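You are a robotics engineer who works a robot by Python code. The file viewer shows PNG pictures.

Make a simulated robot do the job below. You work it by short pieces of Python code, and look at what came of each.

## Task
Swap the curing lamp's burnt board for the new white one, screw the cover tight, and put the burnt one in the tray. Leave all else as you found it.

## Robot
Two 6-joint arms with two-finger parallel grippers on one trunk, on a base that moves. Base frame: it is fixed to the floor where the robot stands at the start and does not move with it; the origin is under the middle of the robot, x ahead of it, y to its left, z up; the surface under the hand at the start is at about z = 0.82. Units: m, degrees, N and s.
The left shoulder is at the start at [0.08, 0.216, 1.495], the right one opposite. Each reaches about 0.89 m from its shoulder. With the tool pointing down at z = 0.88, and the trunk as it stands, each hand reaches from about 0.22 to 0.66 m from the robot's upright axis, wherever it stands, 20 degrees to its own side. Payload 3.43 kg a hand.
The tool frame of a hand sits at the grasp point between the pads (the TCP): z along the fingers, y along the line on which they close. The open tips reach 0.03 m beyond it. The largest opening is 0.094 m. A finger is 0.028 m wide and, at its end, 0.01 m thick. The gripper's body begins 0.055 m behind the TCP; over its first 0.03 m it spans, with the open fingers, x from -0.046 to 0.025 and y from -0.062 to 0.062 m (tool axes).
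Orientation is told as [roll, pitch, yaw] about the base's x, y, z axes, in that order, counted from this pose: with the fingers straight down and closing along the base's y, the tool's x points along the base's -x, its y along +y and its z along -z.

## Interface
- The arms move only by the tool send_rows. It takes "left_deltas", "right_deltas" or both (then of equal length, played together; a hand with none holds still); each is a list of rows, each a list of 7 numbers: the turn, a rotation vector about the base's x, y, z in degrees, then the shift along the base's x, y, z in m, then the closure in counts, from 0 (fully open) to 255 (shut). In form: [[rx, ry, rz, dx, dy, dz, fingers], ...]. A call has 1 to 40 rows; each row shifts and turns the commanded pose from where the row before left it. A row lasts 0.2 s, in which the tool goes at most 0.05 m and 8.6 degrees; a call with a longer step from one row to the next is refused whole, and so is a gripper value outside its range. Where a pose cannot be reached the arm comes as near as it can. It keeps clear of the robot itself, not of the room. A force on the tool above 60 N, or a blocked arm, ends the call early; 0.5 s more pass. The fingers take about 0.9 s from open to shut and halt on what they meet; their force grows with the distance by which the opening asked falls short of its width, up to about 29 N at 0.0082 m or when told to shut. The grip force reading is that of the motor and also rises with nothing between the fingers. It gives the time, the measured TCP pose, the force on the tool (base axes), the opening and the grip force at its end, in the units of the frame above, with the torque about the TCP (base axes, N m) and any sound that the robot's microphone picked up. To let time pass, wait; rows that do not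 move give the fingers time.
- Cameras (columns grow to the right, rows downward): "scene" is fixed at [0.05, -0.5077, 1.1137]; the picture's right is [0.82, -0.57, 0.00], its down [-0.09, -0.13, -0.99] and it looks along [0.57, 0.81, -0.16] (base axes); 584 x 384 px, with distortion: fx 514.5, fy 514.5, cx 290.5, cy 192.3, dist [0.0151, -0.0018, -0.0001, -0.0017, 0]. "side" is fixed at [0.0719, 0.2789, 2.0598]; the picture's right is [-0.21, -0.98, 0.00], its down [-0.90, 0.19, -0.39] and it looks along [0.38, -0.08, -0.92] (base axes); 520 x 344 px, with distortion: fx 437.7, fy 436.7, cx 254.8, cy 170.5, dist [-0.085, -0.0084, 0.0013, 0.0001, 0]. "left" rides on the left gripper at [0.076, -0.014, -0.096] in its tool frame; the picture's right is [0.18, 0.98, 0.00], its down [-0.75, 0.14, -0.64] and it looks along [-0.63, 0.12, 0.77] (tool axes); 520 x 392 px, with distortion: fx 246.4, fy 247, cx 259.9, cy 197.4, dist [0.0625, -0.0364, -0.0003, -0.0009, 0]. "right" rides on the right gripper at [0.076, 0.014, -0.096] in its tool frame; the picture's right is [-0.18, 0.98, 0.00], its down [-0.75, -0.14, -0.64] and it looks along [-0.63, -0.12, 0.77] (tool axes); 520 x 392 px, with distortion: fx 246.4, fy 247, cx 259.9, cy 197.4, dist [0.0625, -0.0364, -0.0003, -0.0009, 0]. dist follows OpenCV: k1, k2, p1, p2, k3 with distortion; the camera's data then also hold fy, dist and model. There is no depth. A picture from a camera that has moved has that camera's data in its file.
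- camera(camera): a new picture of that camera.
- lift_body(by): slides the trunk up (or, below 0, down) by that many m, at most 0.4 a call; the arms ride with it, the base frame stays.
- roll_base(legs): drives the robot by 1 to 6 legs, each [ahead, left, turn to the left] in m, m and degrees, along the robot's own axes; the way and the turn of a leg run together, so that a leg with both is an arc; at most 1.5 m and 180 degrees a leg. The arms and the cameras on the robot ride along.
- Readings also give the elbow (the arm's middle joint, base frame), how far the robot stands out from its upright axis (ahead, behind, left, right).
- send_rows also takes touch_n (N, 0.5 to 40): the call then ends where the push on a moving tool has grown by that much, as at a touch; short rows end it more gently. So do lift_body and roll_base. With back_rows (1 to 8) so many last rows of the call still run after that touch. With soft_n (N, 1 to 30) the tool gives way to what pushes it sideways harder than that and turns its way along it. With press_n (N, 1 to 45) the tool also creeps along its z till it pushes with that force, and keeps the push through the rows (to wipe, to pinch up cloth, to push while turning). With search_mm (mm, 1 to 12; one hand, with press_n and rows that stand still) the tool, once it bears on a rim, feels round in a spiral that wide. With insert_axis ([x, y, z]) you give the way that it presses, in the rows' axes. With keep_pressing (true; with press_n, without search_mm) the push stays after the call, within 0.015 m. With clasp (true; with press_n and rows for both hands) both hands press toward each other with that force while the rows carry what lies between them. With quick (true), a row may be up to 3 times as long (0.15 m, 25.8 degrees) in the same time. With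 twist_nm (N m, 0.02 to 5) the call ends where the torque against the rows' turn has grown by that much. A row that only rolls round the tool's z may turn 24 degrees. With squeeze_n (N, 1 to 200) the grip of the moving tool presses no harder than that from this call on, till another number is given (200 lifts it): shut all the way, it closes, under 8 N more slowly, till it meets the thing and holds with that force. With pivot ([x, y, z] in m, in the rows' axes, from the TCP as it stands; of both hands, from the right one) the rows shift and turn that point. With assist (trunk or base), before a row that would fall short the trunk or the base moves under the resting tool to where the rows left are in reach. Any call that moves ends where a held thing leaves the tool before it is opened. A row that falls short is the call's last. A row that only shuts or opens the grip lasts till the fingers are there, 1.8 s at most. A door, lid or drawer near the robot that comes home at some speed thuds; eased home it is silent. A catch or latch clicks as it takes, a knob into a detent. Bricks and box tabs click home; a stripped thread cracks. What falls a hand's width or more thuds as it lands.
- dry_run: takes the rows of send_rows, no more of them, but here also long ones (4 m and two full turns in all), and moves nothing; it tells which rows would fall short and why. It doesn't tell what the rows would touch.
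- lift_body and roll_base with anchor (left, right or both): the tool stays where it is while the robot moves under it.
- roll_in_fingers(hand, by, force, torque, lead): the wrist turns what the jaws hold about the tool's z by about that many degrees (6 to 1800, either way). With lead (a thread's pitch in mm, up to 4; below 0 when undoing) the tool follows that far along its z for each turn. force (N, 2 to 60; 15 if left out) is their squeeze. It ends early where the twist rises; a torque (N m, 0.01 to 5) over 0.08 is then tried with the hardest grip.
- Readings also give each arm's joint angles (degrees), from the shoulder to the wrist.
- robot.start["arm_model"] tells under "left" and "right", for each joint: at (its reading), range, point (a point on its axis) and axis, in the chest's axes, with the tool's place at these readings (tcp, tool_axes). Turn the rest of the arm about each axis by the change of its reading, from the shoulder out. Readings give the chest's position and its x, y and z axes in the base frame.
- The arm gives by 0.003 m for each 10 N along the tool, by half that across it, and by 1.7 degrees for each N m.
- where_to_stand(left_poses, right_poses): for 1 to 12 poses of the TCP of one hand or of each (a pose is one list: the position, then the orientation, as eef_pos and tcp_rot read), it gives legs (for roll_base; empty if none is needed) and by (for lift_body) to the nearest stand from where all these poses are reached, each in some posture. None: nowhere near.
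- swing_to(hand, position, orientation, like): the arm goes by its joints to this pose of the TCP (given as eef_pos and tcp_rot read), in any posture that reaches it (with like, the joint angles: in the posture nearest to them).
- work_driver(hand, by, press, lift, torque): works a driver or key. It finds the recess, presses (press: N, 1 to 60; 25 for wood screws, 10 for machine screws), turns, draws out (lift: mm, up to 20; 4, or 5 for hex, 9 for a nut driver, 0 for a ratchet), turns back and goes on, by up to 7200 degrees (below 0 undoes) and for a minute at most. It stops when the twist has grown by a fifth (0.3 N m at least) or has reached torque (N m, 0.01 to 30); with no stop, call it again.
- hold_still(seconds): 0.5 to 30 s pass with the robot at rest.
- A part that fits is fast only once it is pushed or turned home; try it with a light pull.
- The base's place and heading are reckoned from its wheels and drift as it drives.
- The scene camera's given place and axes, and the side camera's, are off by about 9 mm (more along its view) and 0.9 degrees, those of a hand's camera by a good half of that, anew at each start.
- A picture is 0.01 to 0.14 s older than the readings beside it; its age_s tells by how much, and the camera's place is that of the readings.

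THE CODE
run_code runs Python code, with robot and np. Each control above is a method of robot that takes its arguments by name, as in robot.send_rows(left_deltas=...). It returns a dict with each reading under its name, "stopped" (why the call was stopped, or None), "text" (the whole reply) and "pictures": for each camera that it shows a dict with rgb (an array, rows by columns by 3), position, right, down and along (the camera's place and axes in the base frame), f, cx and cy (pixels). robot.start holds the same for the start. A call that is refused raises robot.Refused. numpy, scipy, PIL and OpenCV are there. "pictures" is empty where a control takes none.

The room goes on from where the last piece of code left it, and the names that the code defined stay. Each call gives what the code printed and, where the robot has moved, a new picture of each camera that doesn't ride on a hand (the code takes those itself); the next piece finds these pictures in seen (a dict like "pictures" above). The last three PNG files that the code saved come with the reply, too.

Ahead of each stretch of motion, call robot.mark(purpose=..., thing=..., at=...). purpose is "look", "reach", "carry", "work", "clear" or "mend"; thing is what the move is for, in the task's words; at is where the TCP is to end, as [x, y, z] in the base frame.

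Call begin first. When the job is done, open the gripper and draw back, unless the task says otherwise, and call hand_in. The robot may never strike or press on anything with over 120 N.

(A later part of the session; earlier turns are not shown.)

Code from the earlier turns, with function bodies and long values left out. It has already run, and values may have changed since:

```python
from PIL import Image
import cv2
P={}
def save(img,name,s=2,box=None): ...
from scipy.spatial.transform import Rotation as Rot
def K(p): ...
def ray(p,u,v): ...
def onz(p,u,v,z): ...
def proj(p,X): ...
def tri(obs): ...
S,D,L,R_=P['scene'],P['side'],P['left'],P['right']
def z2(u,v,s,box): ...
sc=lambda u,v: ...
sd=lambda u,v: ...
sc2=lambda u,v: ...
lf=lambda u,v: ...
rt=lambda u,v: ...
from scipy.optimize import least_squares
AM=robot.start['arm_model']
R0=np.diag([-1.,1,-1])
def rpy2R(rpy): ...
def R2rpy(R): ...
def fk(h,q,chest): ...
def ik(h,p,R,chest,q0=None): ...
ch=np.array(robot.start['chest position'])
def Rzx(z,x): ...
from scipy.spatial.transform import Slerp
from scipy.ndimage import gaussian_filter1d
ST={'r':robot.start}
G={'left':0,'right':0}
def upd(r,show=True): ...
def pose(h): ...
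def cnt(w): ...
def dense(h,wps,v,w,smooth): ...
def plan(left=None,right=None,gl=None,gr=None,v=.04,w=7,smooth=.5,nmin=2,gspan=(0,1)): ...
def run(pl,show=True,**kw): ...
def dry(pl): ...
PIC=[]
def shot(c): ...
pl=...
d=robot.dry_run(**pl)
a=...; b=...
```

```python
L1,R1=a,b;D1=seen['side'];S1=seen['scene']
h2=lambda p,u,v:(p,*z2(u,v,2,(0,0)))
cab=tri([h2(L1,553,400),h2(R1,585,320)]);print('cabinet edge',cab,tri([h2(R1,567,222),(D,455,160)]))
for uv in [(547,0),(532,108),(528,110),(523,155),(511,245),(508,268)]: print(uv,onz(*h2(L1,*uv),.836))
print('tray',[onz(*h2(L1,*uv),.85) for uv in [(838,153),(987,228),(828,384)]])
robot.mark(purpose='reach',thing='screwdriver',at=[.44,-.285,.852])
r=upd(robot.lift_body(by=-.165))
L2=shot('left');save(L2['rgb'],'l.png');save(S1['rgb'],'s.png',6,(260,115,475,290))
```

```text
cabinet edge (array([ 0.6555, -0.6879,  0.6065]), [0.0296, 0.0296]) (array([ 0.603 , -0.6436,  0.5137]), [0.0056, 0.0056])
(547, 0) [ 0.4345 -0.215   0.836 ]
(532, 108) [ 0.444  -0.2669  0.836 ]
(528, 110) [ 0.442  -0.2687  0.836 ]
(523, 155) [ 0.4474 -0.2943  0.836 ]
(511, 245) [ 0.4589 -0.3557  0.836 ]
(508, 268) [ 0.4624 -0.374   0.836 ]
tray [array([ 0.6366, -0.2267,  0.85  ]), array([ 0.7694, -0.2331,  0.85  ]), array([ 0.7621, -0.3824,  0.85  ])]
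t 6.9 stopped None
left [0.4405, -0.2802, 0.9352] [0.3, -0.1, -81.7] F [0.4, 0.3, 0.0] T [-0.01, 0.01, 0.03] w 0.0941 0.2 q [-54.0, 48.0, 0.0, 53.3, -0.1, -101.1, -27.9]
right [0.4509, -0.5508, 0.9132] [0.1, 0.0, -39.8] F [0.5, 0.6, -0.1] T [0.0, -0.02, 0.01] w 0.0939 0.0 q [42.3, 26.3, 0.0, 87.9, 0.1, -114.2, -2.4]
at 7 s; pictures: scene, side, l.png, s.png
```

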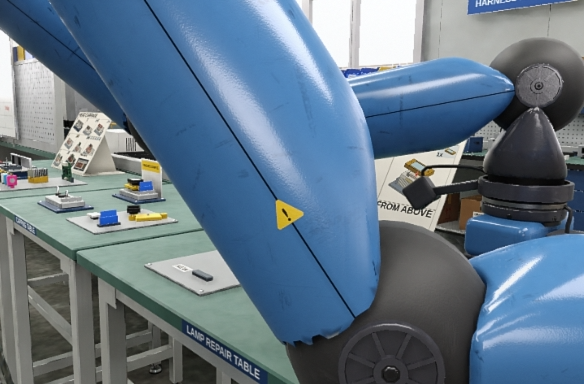

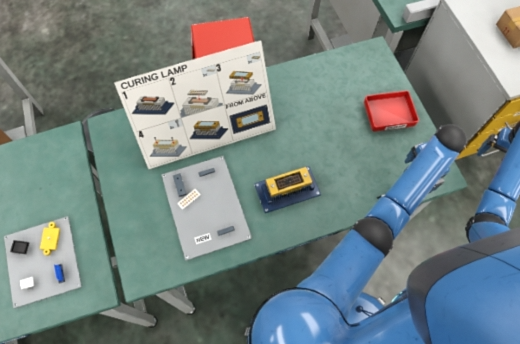

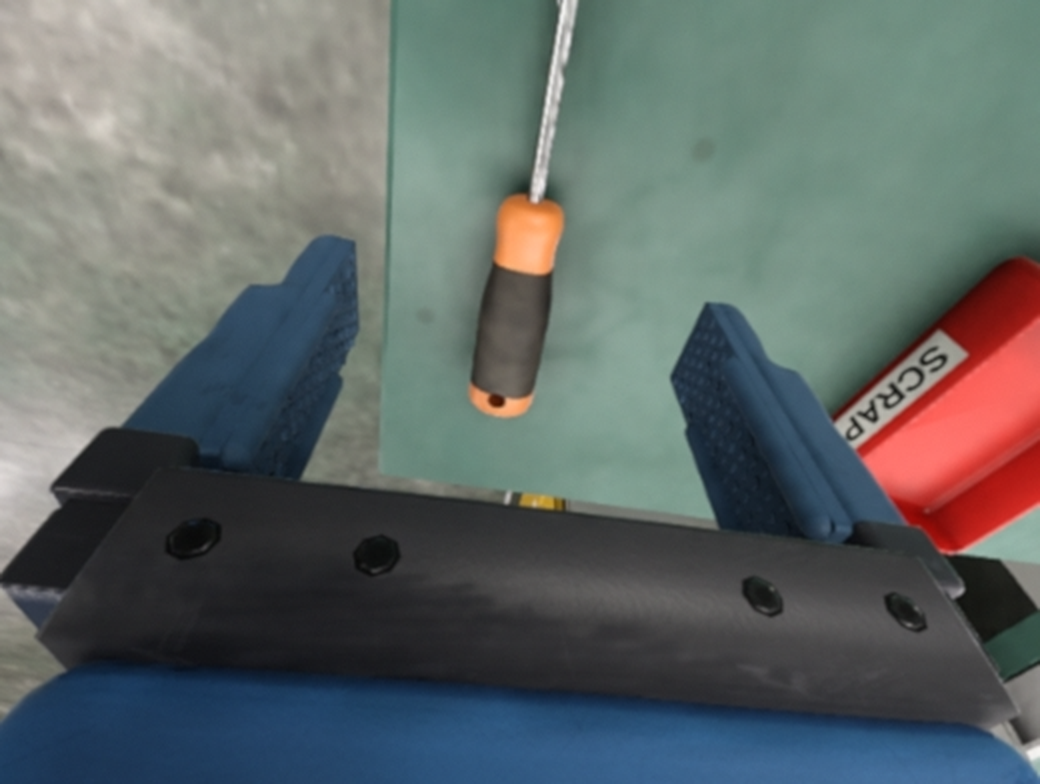

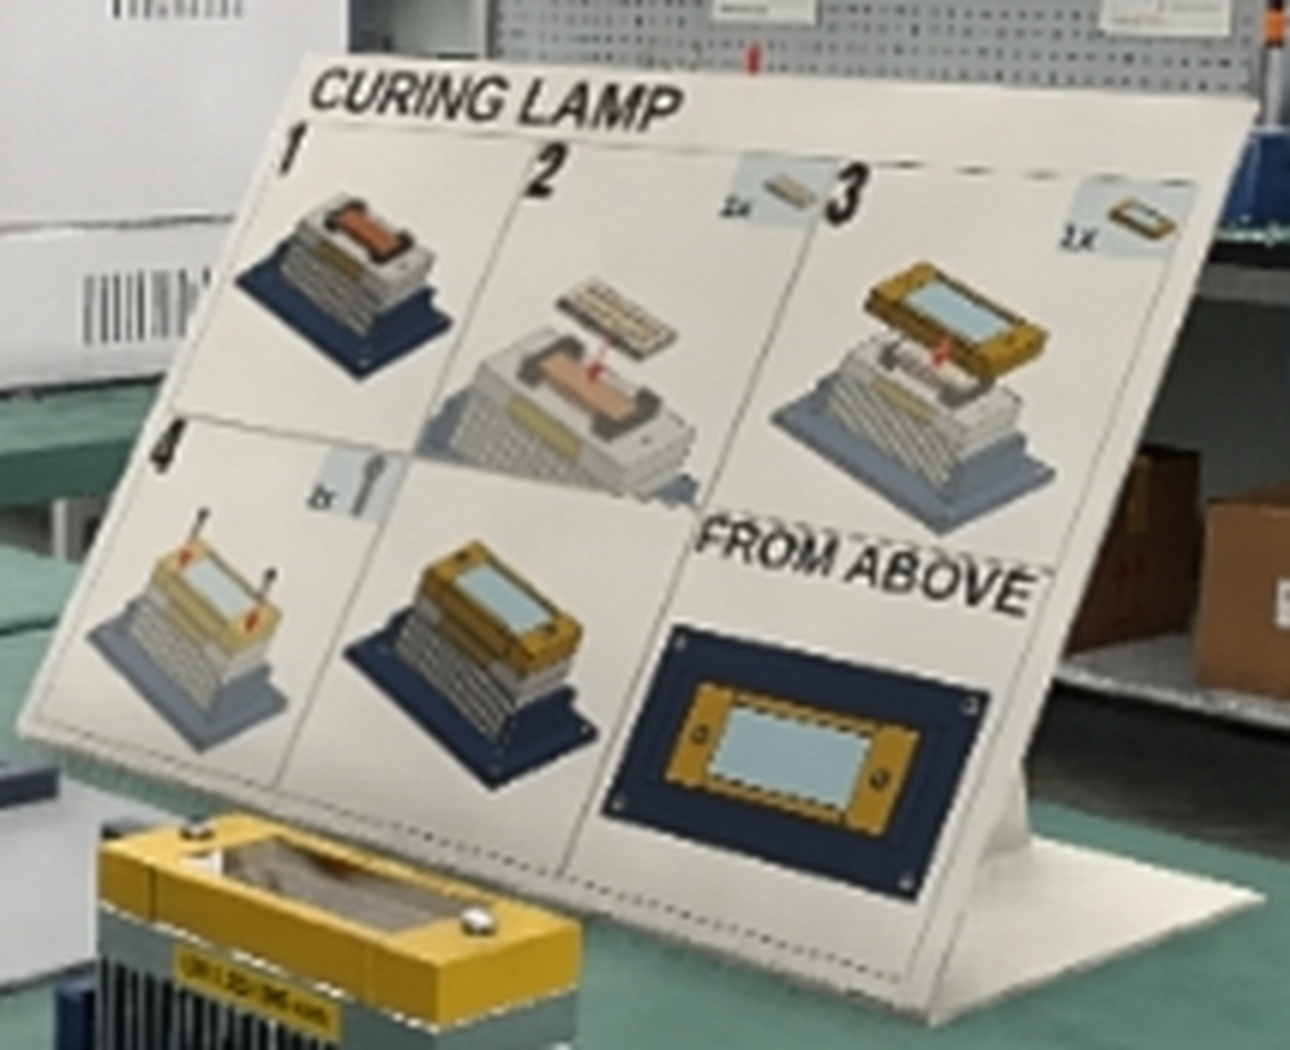

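```python
print('spot',tri([h2(L1,632,79),h2(L2,703,150)]),tri([h2(L1,459,200),h2(L2,425,316)]),'corner',tri([h2(L1,423,333),h2(L2,382,471)]))
print('hole',tri([h2(L1,506,254),h2(L2,497,401)]),tri([h2(L1,506,254),h2(L2,497,401),h2(R_,2,80)]))
print('spot',tri([h2(L1,632,79),h2(L2,703,150),h2(R_,275,115)]))
def top(p,c,z,half=(.06,.06),res=.0002,yaw=0,grid=.01):
    # top view: up = +x (turned by yaw), left = +y
    nx,ny=int(2*half[0]/res),int(2*half[1]/res);a=np.radians(yaw);ex=np.array([np.cos(a),np.sin(a),0]);ey=np.array([-np.sin(a),np.cos(a),0])
    ii,jj=np.mgrid[0:nx,0:ny];X=np.array([c[0],c[1],z])+(half[0]-ii*res)[...,None]*ex+(half[1]-jj*res)[...,None]*ey
    uv=fproj(p,X.reshape(-1,3)).reshape(nx,ny,2).astype(np.float32)
    im=cv2.remap(np.ascontiguousarray(p['rgb']),uv[...,0],uv[...,1],cv2.INTER_CUBIC)
    im=np.clip(im,0,255).astype(np.uint8)
    if grid:
        for gx in np.arange(-int(half[0]/grid),int(half[0]/grid)+1):
            for gy in np.arange(-int(half[1]/grid),int(half[1]/grid)+1):
                cv2.circle(im,(int(round((half[1]-gy*grid)/res)),int(round((half[0]-gx*grid)/res))),3 if gx==0 and gy==0 else 1,(255,0,0) if gx==0 or gy==0 else (0,255,255),-1)
    return im
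def fproj(p,X):
    X=np.atleast_2d(X)-p['position'];z=X@p['along'];x=X@p['right']/z;y=X@p['down']/z;k1,k2,p1,p2,k3=p['dist'];r2=x*x+y*y;f=1+k1*r2+k2*r2*r2
    return np.stack([p['f']*(x*f+2*p1*x*y+p2*(r2+2*x*x))+p['cx'],p['fy']*(y*f+p1*(r2+2*y*y)+2*p2*x*y)+p['cy']],1)
save(np.vstack([top(p,(.447,-.295),.834,(.03,.13),yaw=10) for p in (L1,L2,R_,D)]),'a.png',1)
```

```text
spot (array([ 0.4999, -0.2334,  0.8232]), [0.0005, 0.0005]) (array([ 0.4134, -0.3425,  0.8192]), [0.0003, 0.0003]) corner (array([ 0.411 , -0.4677,  0.8164]), [0.0003, 0.0003])
hole (array([ 0.4558, -0.3568,  0.8517]), [0.0001, 0.0001]) (array([ 0.4534, -0.354 ,  0.854 ]), [0.0026, 0.002, 0.0045])
spot (array([ 0.4981, -0.2326,  0.8247]), [0.0017, 0.0013, 0.0029])
at 7 s; pictures: a.png
```

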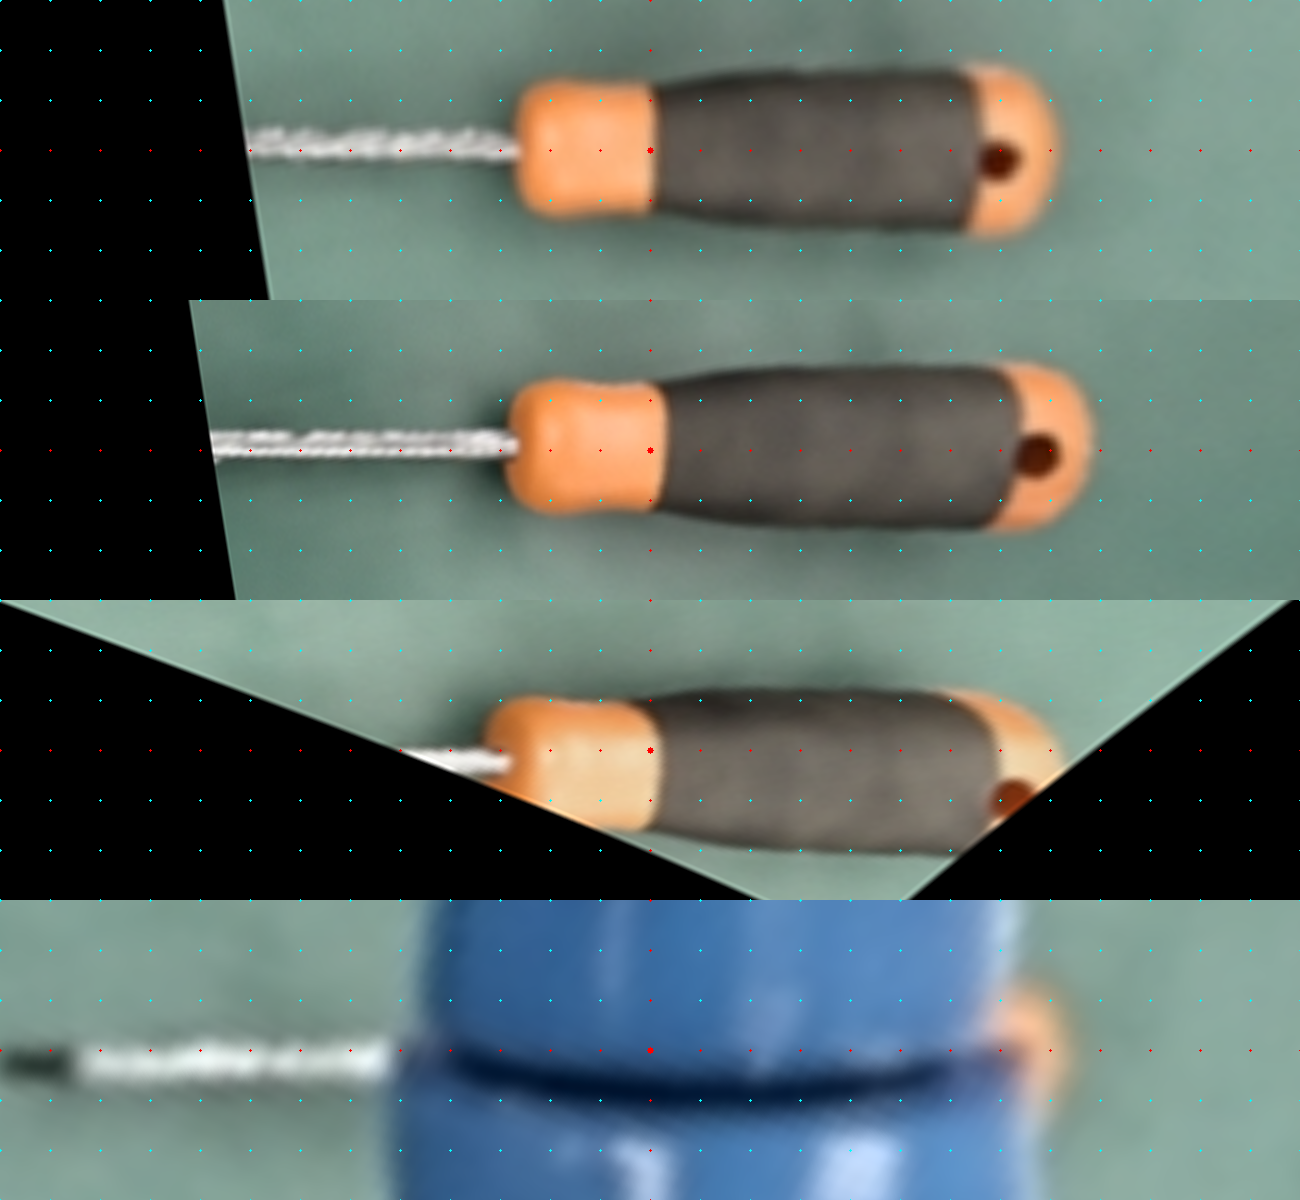

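```python
a_=np.radians(9.6);dax=np.array([-np.sin(a_),np.cos(a_),0])
DRV_P=np.array([.4475,-.295,.854])+.009*dax;DRV_R=[0,0,-80.4]
pl=plan(left=[(DRV_P+[0,0,.04],DRV_R),(DRV_P,DRV_R)],gl=cnt(.055),v=.02);dry(pl)
robot.mark(purpose='reach',thing='screwdriver',at=list(DRV_P))
r=run(pl)
L3=shot('left')
def grip(h,c,show=True,**kw): return run({h+'_deltas':[[0,0,0,0,0,0,c]]},show,**kw)
r=grip('left',255)
L4=shot('left');save(np.hstack([L3['rgb'],L4['rgb']]),'l.png',1.5)
```

```text
every row is in reach
t 9.0 stopped None
left [0.4467, -0.2855, 0.8539] [-0.5, 0.1, -80.8] F [-0.5, 0.1, -0.5] T [0.01, -0.05, 0.02] w 0.0548 0.1 q [-53.7, 53.5, 0.0, 27.6, 0.4, -81.4, -27.0]
right [0.4477, -0.5516, 0.9128] [0.1, 0.0, -39.8] F [-0.9, 0.5, 0.0] T [0.03, -0.01, 0.0] w 0.0939 0.1 q [42.3, 26.3, 0.0, 87.8, 0.1, -114.1, -2.4]
{"left joints allow a turn about the tool's z of": [140.0, -200.0]}
t 9.9 stopped None
left [0.4456, -0.2854, 0.855] [-0.5, 0.1, -80.8] F [0.2, -0.6, 1.1] T [-0.02, -0.02, -0.02] w 0.0256 29.5 q [-53.7, 53.5, 0.0, 27.8, 0.4, -81.5, -27.0]
right [0.4478, -0.5517, 0.9127] [0.1, 0.0, -39.8] F [0.0, -1.1, -0.8] T [-0.01, 0.0, 0.04] w 0.0939 0.2 q [42.3, 26.3, 0.0, 87.8, 0.1, -114.1, -2.4]
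{'left_mean force': [0.27, -0.13, 0.46], 'right_mean force': [0.08, -0.1, 0.35], "left joints allow a turn about the tool's z of": [140.0, -200.0]}
at 10 s; pictures: scene, side, l.png
```

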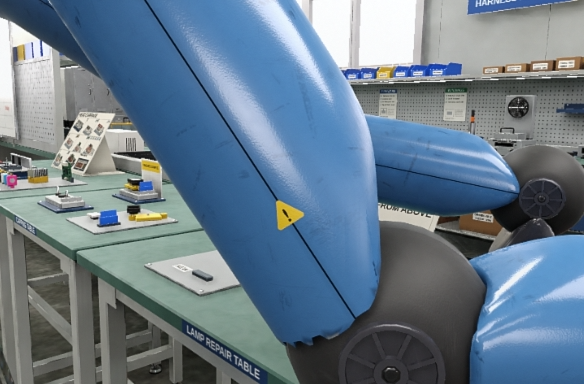

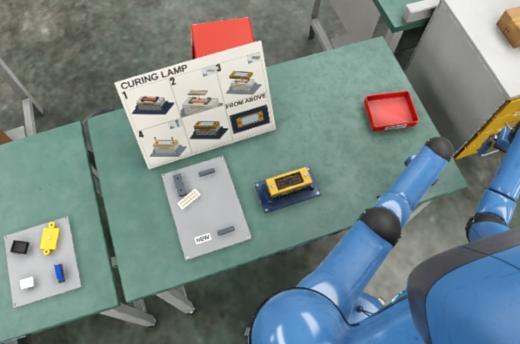

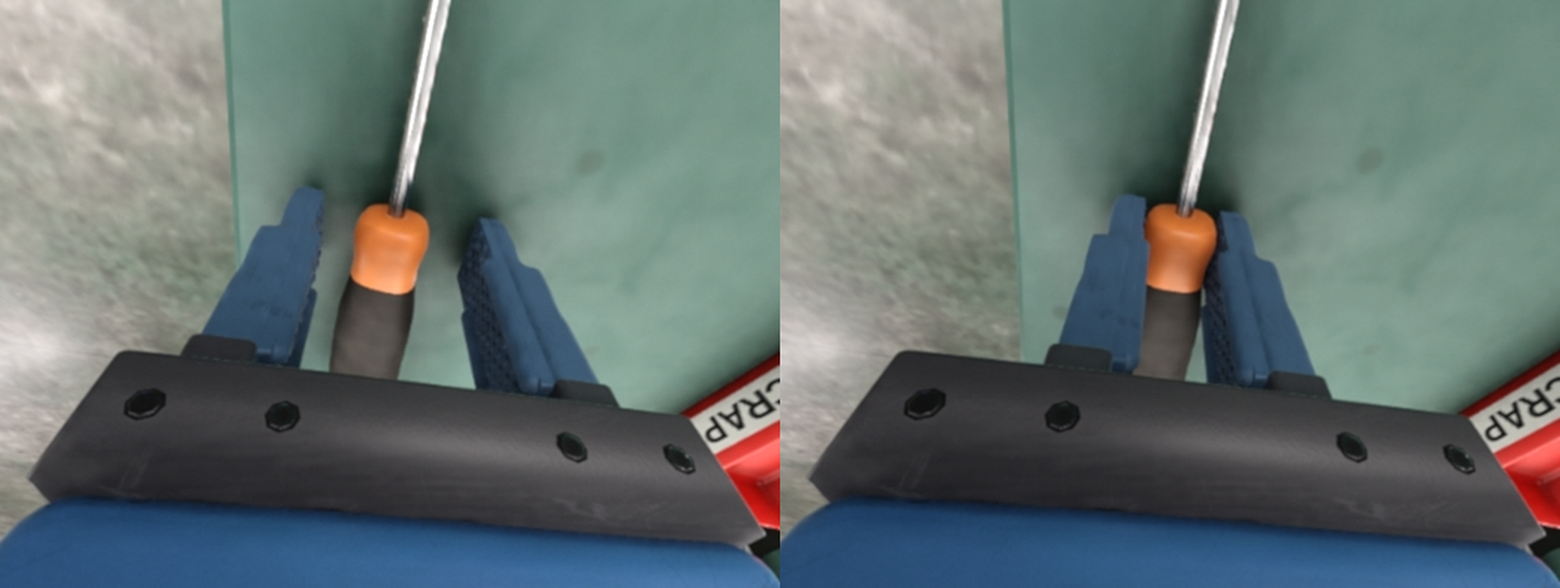

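```python
DRV_POSE=pose('left')
robot.mark(purpose='carry',thing='screwdriver',at=[.50,-.15,1.01])
r=upd(robot.lift_body(by=.165))
ch=np.array(r['chest position'])
ex_=np.array([np.cos(a_),np.sin(a_),0])
HL_R=Rot.from_rotvec(-np.radians(45)*ex_).as_matrix()@rpy2R(DRV_R)
HL_P=np.array([.50,-.15,1.01])
u=HL_R[:,0];gp=HL_P+.020*HL_R[:,2]
HR_R=Rzx(u,-ex_);HR_P=gp-.052*u
print(R2rpy(HL_R),R2rpy(HR_R),HR_P,gp+.12*u)
print(ik('left',HL_P,HL_R,ch,r['left_joint angles']),ik('right',HR_P,HR_R,ch),ik('right',HR_P-.09*u,HR_R,ch))
pl=plan(left=[(HL_P,HL_R)],right=[([.52,-.42,1.085],[22,0,-15]),(HR_P-.085*u,HR_R)],gr=cnt(.055));dry(pl);print(len(pl['left_deltas']))
L5=shot('left');save(np.hstack([L4['rgb'],L5['rgb']]),'l.png',1.5)
```

```text
t 12.6 stopped None
left [0.4473, -0.2859, 1.0179] [-0.5, 0.1, -80.8] F [-0.5, 0.1, -0.1] T [-0.02, -0.04, 0.01] w 0.0255 29.1 q [-53.7, 53.5, 0.0, 27.7, 0.4, -81.5, -27.0]
right [0.4498, -0.5514, 1.077] [0.1, 0.0, -39.8] F [-0.6, -1.6, -0.4] T [0.03, 0.01, -0.02] w 0.0939 0.1 q [42.3, 26.3, 0.0, 87.7, 0.1, -114.0, -2.4]
[  0.  -45.  -80.4] [45.   0.   9.6] [ 0.5085 -0.2002  1.0326] [ 0.4882 -0.0803  0.911 ]
(array([-29.2,  15.6,   0. ,  80.7,  36.2, -68.8, -56.2]), 0.0) (array([  15.6,   18.5,    0. ,   80.6,   44.5, -114.2,  -11.7]), 0.0) (array([  22.4,   21.2,    0. ,   84.8,   48. , -115. ,  -10.6]), 0.0386)
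right hand would fall short: row 3, 4, 5, 6, 7, 8, 9, 10, 11, 12 (row 3: joint 5 at its end (1 is at the shoulder); short by 0.03 m and 7.0 degrees; no clear posture reaches the last pose from here; with assist the robot looks for a place from which the rows are in reach)
12
at 13 s; pictures: scene, side, l.png
```

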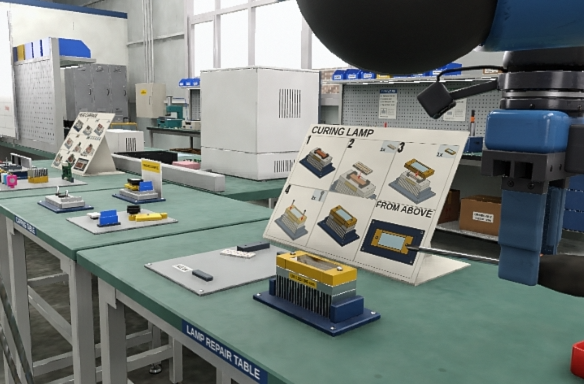

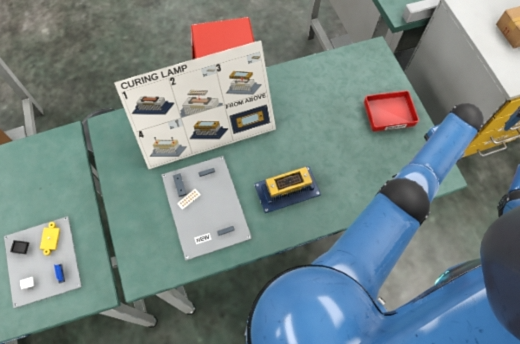

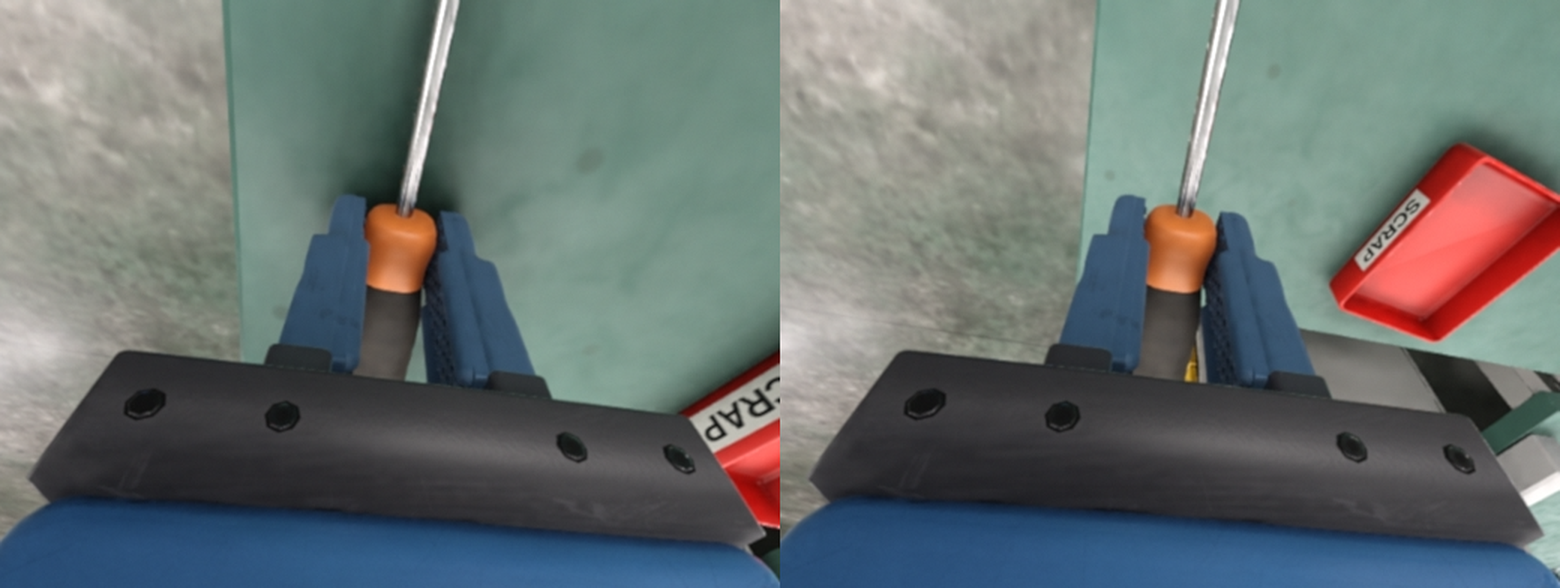

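```python
S2=shot('scene');save(S2['rgb'],'s.png',6,(390,150,584,300))
for yaw in (0,-10,-20,-30):
  for pos in ([.52,-.12,.99],[.54,-.08,1.0]):
    for tilt in (45,60):
        e=np.array([np.cos(np.radians(yaw)),np.sin(np.radians(yaw)),0])
        HL_R=Rot.from_rotvec(-np.radians(tilt)*e).as_matrix()@rpy2R([0,0,yaw-90]);HL_P=np.array(pos)
        u=HL_R[:,0];gp=HL_P+.020*HL_R[:,2];HR_R=Rzx(u,-e);HR_P=gp-.052*u
        print(yaw,pos,tilt,gp+.12*u,ik('left',HL_P,HL_R,ch,r['left_joint angles']),ik('right',HR_P-.08*u,HR_R,ch))
```

```text
0 [0.52, -0.12, 0.99] 45 [ 0.52   -0.0493  0.891 ] (array([-23.3,  20.3,   0. ,  70.3,  42.5, -74.2, -72.6]), 0.0) (array([  19.5,   18.6,    0. ,   87.1,   47.2, -114.7,   -2.2]), 0.0)
0 [0.52, -0.12, 0.99] 60 [ 0.52   -0.0773  0.8761] (array([-19.6,  19.4,   0. ,  63.9,  60.4, -69.7, -86. ]), 0.0) (array([  11.5,   16.7,    0. ,   99.2,   34.1, -115. ,    4.3]), 0.0125)
0 [0.54, -0.08, 1.0] 45 [ 0.54   -0.0093  0.901 ] (array([-18. ,  21. ,   0. ,  71. ,  43.3, -78.9, -75.6]), 0.0) (array([  14.1,   20.1,    0. ,   86.7,   47.5, -111.6,    2.4]), 0.0)
0 [0.54, -0.08, 1.0] 60 [ 0.54   -0.0373  0.8861] (array([-14.2,  20.5,   0. ,  64.1,  60.4, -75. , -87.5]), 0.0) (array([   6.1,   20.2,    0. ,   96.7,   33.8, -115. ,    9.3]), 0.0046)
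-10 [0.52, -0.12, 0.99] 45 [ 0.5323 -0.0504  0.891 ] (array([-22.4,  25. ,   0. ,  63.1,  44.6, -79.9, -82.5]), 0.0) (array([  20.9,   11.9,    0. ,   96.6,   47.9, -110.6,    5.9]), 0.0)
-10 [0.52, -0.12, 0.99] 60 [ 0.5274 -0.078   0.8761] (array([-18.7,  25.7,   0. ,  54. ,  61.3, -77.4, -94.6]), 0.0) (array([  11.9,   13.2,    0. ,  105.4,   33.6, -115. ,   13.7]), 0.0018)
-10 [0.54, -0.08, 1.0] 45 [ 0.5523 -0.0104  0.901 ] (array([-17.3,  25.7,   0. ,  63.7,  44.8, -84.4, -85.2]), 0.0) (array([  15. ,   13.3,    0. ,   96.5,   47.5, -107.3,   11. ]), 0.0)
-10 [0.54, -0.08, 1.0] 60 [ 0.5474 -0.038   0.8861] (array([-13.7,  26.9,   0. ,  54. ,  60.7, -82.3, -96.1]), 0.0) (array([   6.1,   16. ,    0. ,  103.6,   32.9, -113.4,   18.9]), 0.0)
-20 [0.52, -0.12, 0.99] 45 [ 0.5442 -0.0536  0.891 ] (array([-22. ,  30.3,   0. ,  54.3,  45.2, -84.8, -92.4]), 0.0) (array([  21.6,    5.2,    0. ,  105.2,   47.1, -105.4,   13.7]), 0.0)
-20 [0.52, -0.12, 0.99] 60 [ 0.5346 -0.0799  0.8761] (array([ -18.5,   33.8,    0. ,   40.3,   60.6,  -83.4, -104.6]), 0.0) (array([  11.6,    8.7,    0. ,  111.7,   32.3, -112.1,   23. ]), 0.0)
-20 [0.54, -0.08, 1.0] 45 [ 0.5642 -0.0136  0.901 ] (array([-17.2,  31.1,   0. ,  54.8,  45. , -89.1, -94.8]), 0.0) (array([  15. ,    6.5,    0. ,  105.4,   46.1, -102. ,   19.2]), 0.0)
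-20 [0.54, -0.08, 1.0] 60 [ 0.5546 -0.0399  0.8861] (array([ -13.8,   35.1,    0. ,   40. ,   59.5,  -87.8, -106. ]), 0.0) (array([   5.4,   11.4,    0. ,  110.1,   31. , -110.2,   28.4]), 0.0)
-30 [0.52, -0.12, 0.99] 45 [ 0.5554 -0.0588  0.891 ] (array([ -22.2,   36.9,    0. ,   42.9,   44.5,  -88.2, -102.8]), 0.0) (array([ 21.2,  -1.6,   0. , 113. ,  45. , -99.1,  21.4]), 0.0)
-30 [0.52, -0.12, 0.99] 60 [ 0.5413 -0.083   0.8761] (array([ -18.9,   48.3,    0. ,   12.5,   58.6,  -83.7, -120.6]), 0.0033) (array([  10.4,    4.1,    0. ,  117.5,   29.7, -108.2,   32.4]), 0.0)
-30 [0.54, -0.08, 1.0] 45 [ 0.5754 -0.0188  0.901 ] (array([ -17.6,   37.6,    0. ,   43.5,   43.7,  -92.3, -105.1]), 0.0) (array([ 13.7,  -0. ,   0. , 113.2,  43. , -95.5,  27.6]), 0.0)
-30 [0.54, -0.08, 1.0] 60 [ 0.5613 -0.043   0.8861] (array([ -14.4,   49.4,    0. ,   12.5,   56.5,  -87.5, -121.8]), 0.0037) (array([   3.7,    7. ,    0. ,  115.9,   27.9, -106.5,   38.3]), 0.0)
at 13 s; pictures: s.png
```

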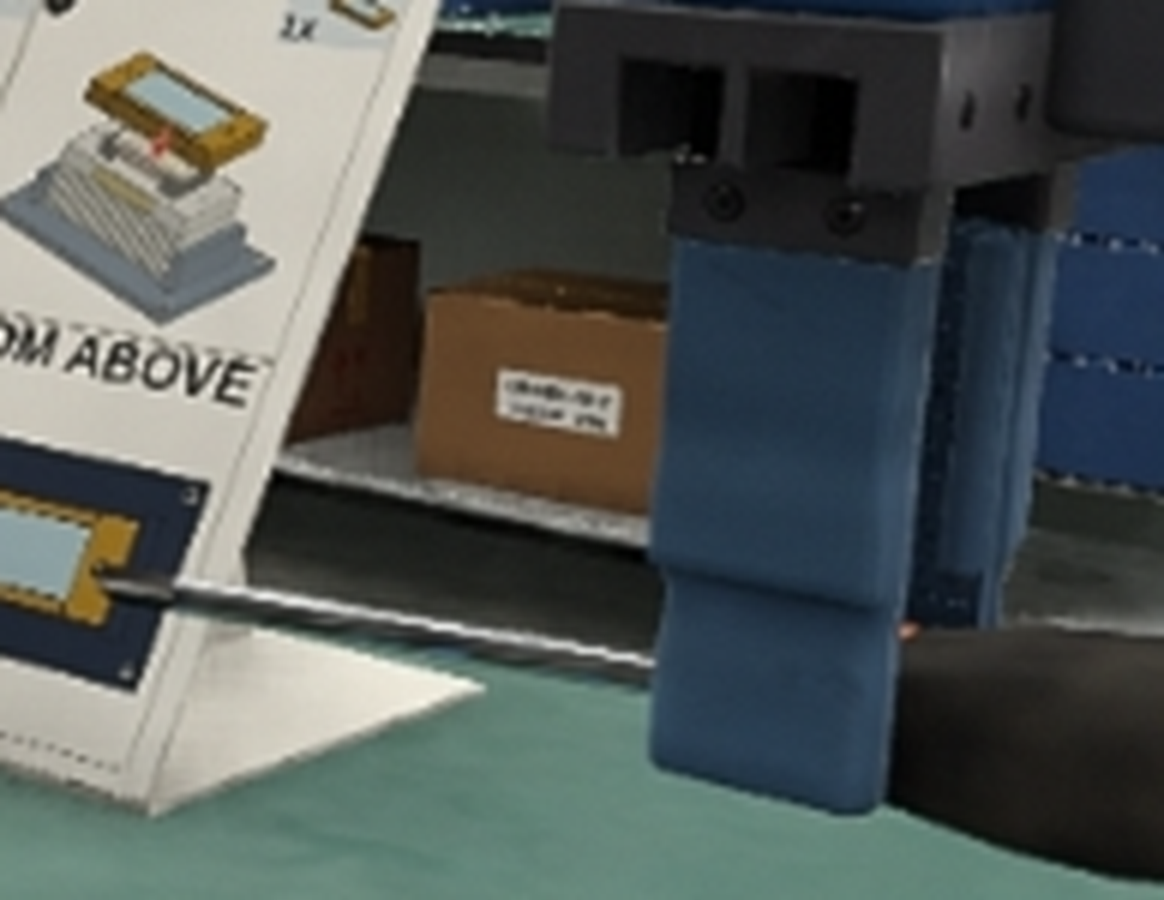

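```python
def onplane(p,u,v,pt,n):
    o,d=ray(p,u,v);return o+d*((pt-o)@n)/(d@n)
pL,RL=pose('left')
for uv,yy in [((100,580),0),((180,597),0),((650,667),0),((770,795),-.022),((652,740),-.022),((880,780),-.02)]:
    X=onplane(S2,*z2(*uv,6,(390,150)),pL+yy*RL[:,1],RL[:,1]);print(uv,RL.T@(X-pL))
yaw=-10;e=np.array([np.cos(np.radians(yaw)),np.sin(np.radians(yaw)),0])
HL_R=Rot.from_rotvec(-np.radians(45)*e).as_matrix()@rpy2R([0,0,yaw-90]);HL_P=np.array([.52,-.12,.995])
u=HL_R[:,0];gp=HL_P+.020*HL_R[:,2];HR_R=Rzx(u,-e);HR_P=gp-.052*u
pl=plan(left=[(HL_P,HL_R)],right=[(HR_P-.078*u,HR_R)],gr=cnt(.052));d=robot.dry_run(**pl);print(d['text'])
if 'would fall short' not in d['text']:
    robot.mark(purpose='carry',thing='screwdriver',at=list(HL_P))
    r=run(pl);L6=shot('left');R6=shot('right');save(np.hstack([L6['rgb'],R6['rgb']]),'l.png',1.5)
```

```text
(100, 580) [ 0.1202 -0.      0.0386]
(180, 597) [ 0.105  -0.      0.0385]
(650, 667) [ 0.028  -0.      0.0334]
(770, 795) [ 0.0014 -0.022   0.0408]
(652, 740) [ 0.0176 -0.022   0.037 ]
(880, 780) [-0.0116 -0.02    0.0359]
right hand would fall short: row 2, 3, 4, 5, 6, 7, 8, 9, 10 (row 2: joint 5 at its end (1 is at the shoulder); short by 0.019 m and 3.0 degrees; no clear posture reaches the last pose from here; it does with the base -0.071 m ahead and 0.071 to the left; with assist the robot looks for a place from which the rows are in reach)
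at 13 s; pictures: scene, side
```

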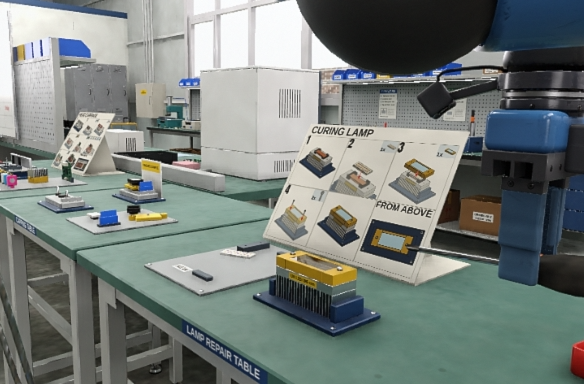

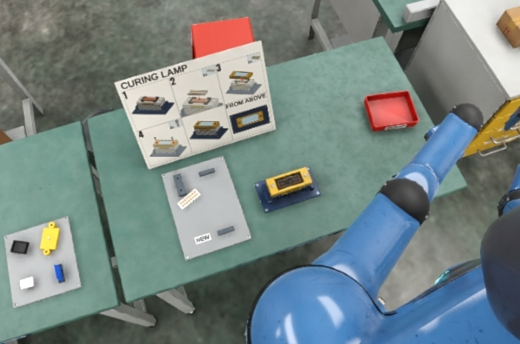

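```python
def check(pl):
    r=ST['r'];ch=np.array(r['chest position'])
    for k,rows in pl.items():
        h=k.split('_')[0];p,R=pose(h);q=r[h+'_joint angles'];out=[]
        for w in rows:
            p=p+w[3:6];R=Rot.from_rotvec(w[:3],degrees=True).as_matrix()@R;q,e=ik(h,p,R,ch,q);out.append((float(q[5]),e))
        print(h,out,q)
print(HR_P-.078*u,R2rpy(HR_R))
pl=plan(left=[([.505,-.15,1.0],[0,-30,-95]),(HL_P,HL_R)],right=[([.52,-.40,1.065],[15,-7,-25]),(HR_P-.078*u,HR_R)],gr=cnt(.052));check(pl);dry(pl)
```

```text
[ 0.5016 -0.2245  1.0728] [ 45.   0. -10.]
left [(-83.3, 0.0), (-85.5, 0.0), (-86.3, 0.0), (-85.9, 0.0), (-85.0, 0.0), (-84.0, 0.0), (-82.9, 0.0), (-82.0, 0.0), (-81.2, 0.0), (-80.7, 0.0), (-80.6, 0.0), (-80.6, 0.0)] [-22.4  24.8   0.   64.2  44.4 -80.6 -81.8]
right [(-114.0, 0.0), (-113.7, 0.0), (-112.8, 0.0), (-111.4, 0.0), (-109.4, 0.0), (-109.1, 0.0), (-110.6, 0.0), (-111.6, 0.0), (-112.0, 0.0), (-111.7, 0.0), (-111.2, 0.0), (-110.9, 0.0)] [  20.8   12.     0.    97.1   48.  -110.9    6.6]
every row is in reach
at 13 s; pictures: scene, side
```

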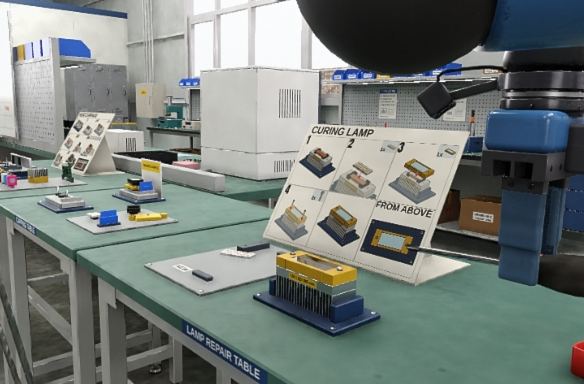

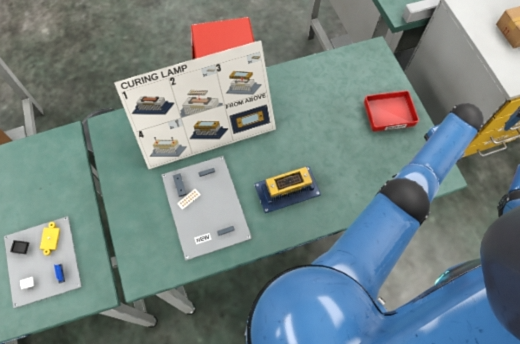

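```python
robot.mark(purpose='carry',thing='screwdriver',at=list(HL_P))
r=run(pl);L6=shot('left');R6=shot('right');S3=shot('scene');save(L6['rgb'],'l.png');save(R6['rgb'],'r.png')
```

```text
t 15.4 stopped None
left [0.5192, -0.1206, 0.9971] [0.1, -45.1, -99.6] F [0.3, 0.3, -0.5] T [0.04, -0.01, -0.03] w 0.0255 28.9 q [-22.5, 24.5, 0.0, 65.2, 44.4, -80.6, -81.1]
right [0.5006, -0.223, 1.0732] [44.8, 0.2, -10.0] F [0.7, -0.3, 0.2] T [-0.01, 0.01, 0.0] w 0.0519 0.1 q [20.6, 11.9, 0.0, 97.5, 47.8, -111.0, 7.0]
{"left joints allow a turn about the tool's z of": [90.0, -250.0], "right joints allow a turn about the tool's z of": [160.0, -170.0]}
at 15 s; pictures: scene, side, l.png, r.png
```

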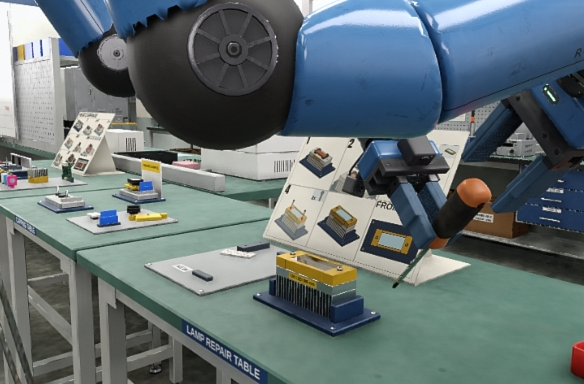

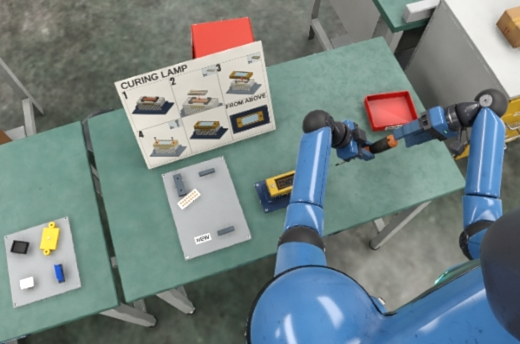

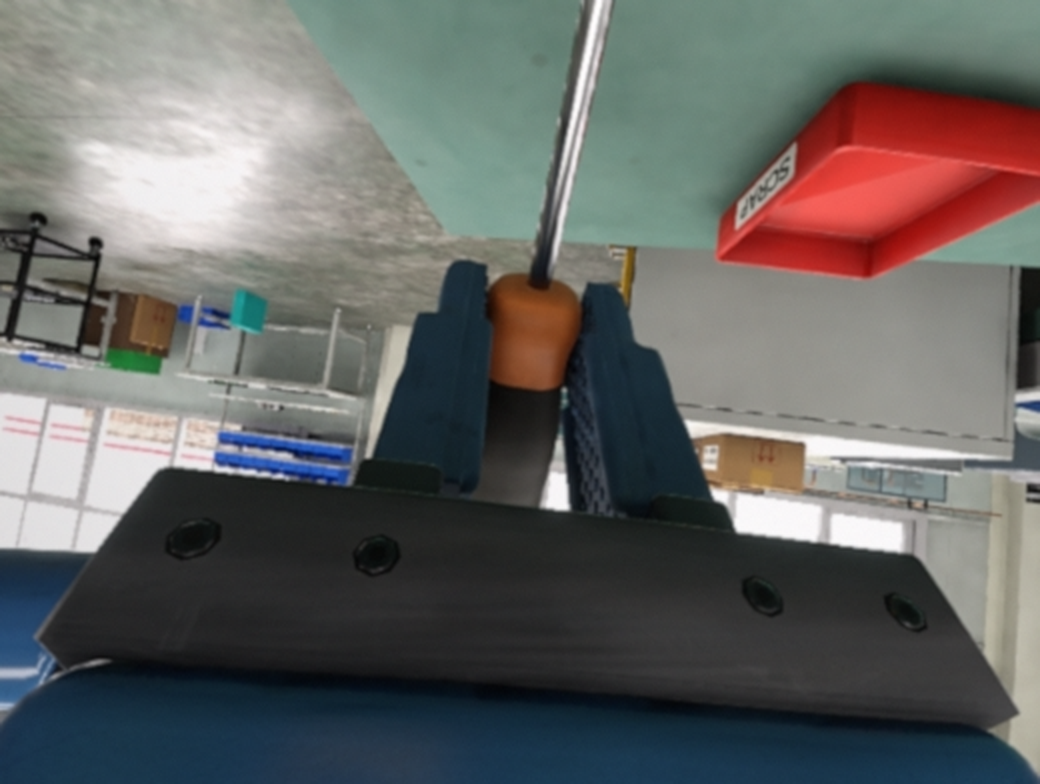

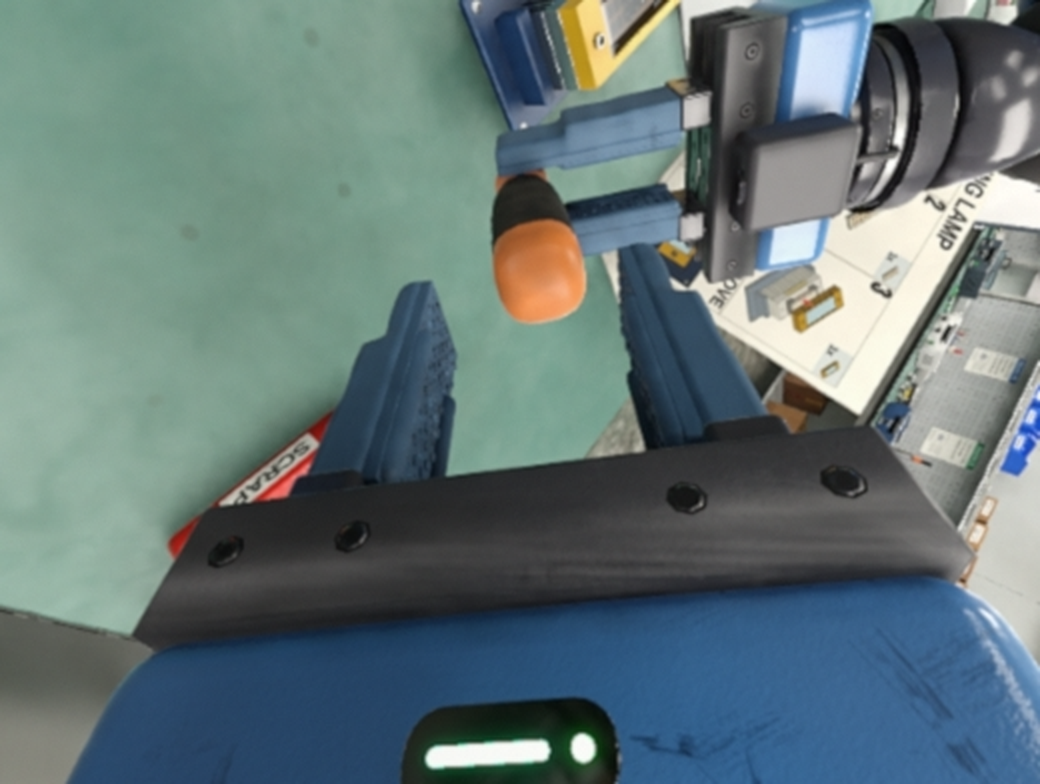

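```python
def over(p,pts,s=3,box=None,col=(0,255,0),lines=False):
    box=box or (0,0,p['rgb'].shape[1],p['rgb'].shape[0])
    im=np.array(Image.fromarray(p['rgb']).crop(box).resize((int((box[2]-box[0])*s),int((box[3]-box[1])*s)),Image.BICUBIC))
    if pts is not None and len(pts):
        uv=(fproj(p,np.array(pts))-box[:2]+.5)*s-.5
        for q in uv: cv2.circle(im,(int(round(q[0])),int(round(q[1]))),2,col,-1)
    return im
pL,RL=pose('left');pR,RR=pose('right')
axis=[pL+RL@np.array([x,0,.020]) for x in np.arange(-.086,.121,.0103)]
tips=[pL+RL@np.array([x,y,.03]) for x in (-.014,.014) for y in (-.0228,-.0128,.0128,.0228)]+[pR+RR@np.array([x,y,.03]) for x in (-.014,.014) for y in (-.036,-.026,.026,.036)]
save(over(R6,axis+tips,7,(185,40,365,200)),'a.png',1);save(over(S3,axis+tips,7,(380,150,540,300)),'b.png',1);save(over(L6,axis+tips,6,(190,0,350,200)),'c.png',1)
print([RR.T@(a-pR) for a in (axis[0],axis[-1])])
```

```text
[array([-0.0012,  0.0001,  0.0414]), array([-0.0007,  0.0004,  0.2474])]
at 15 s; pictures: a.png, b.png, c.png
```

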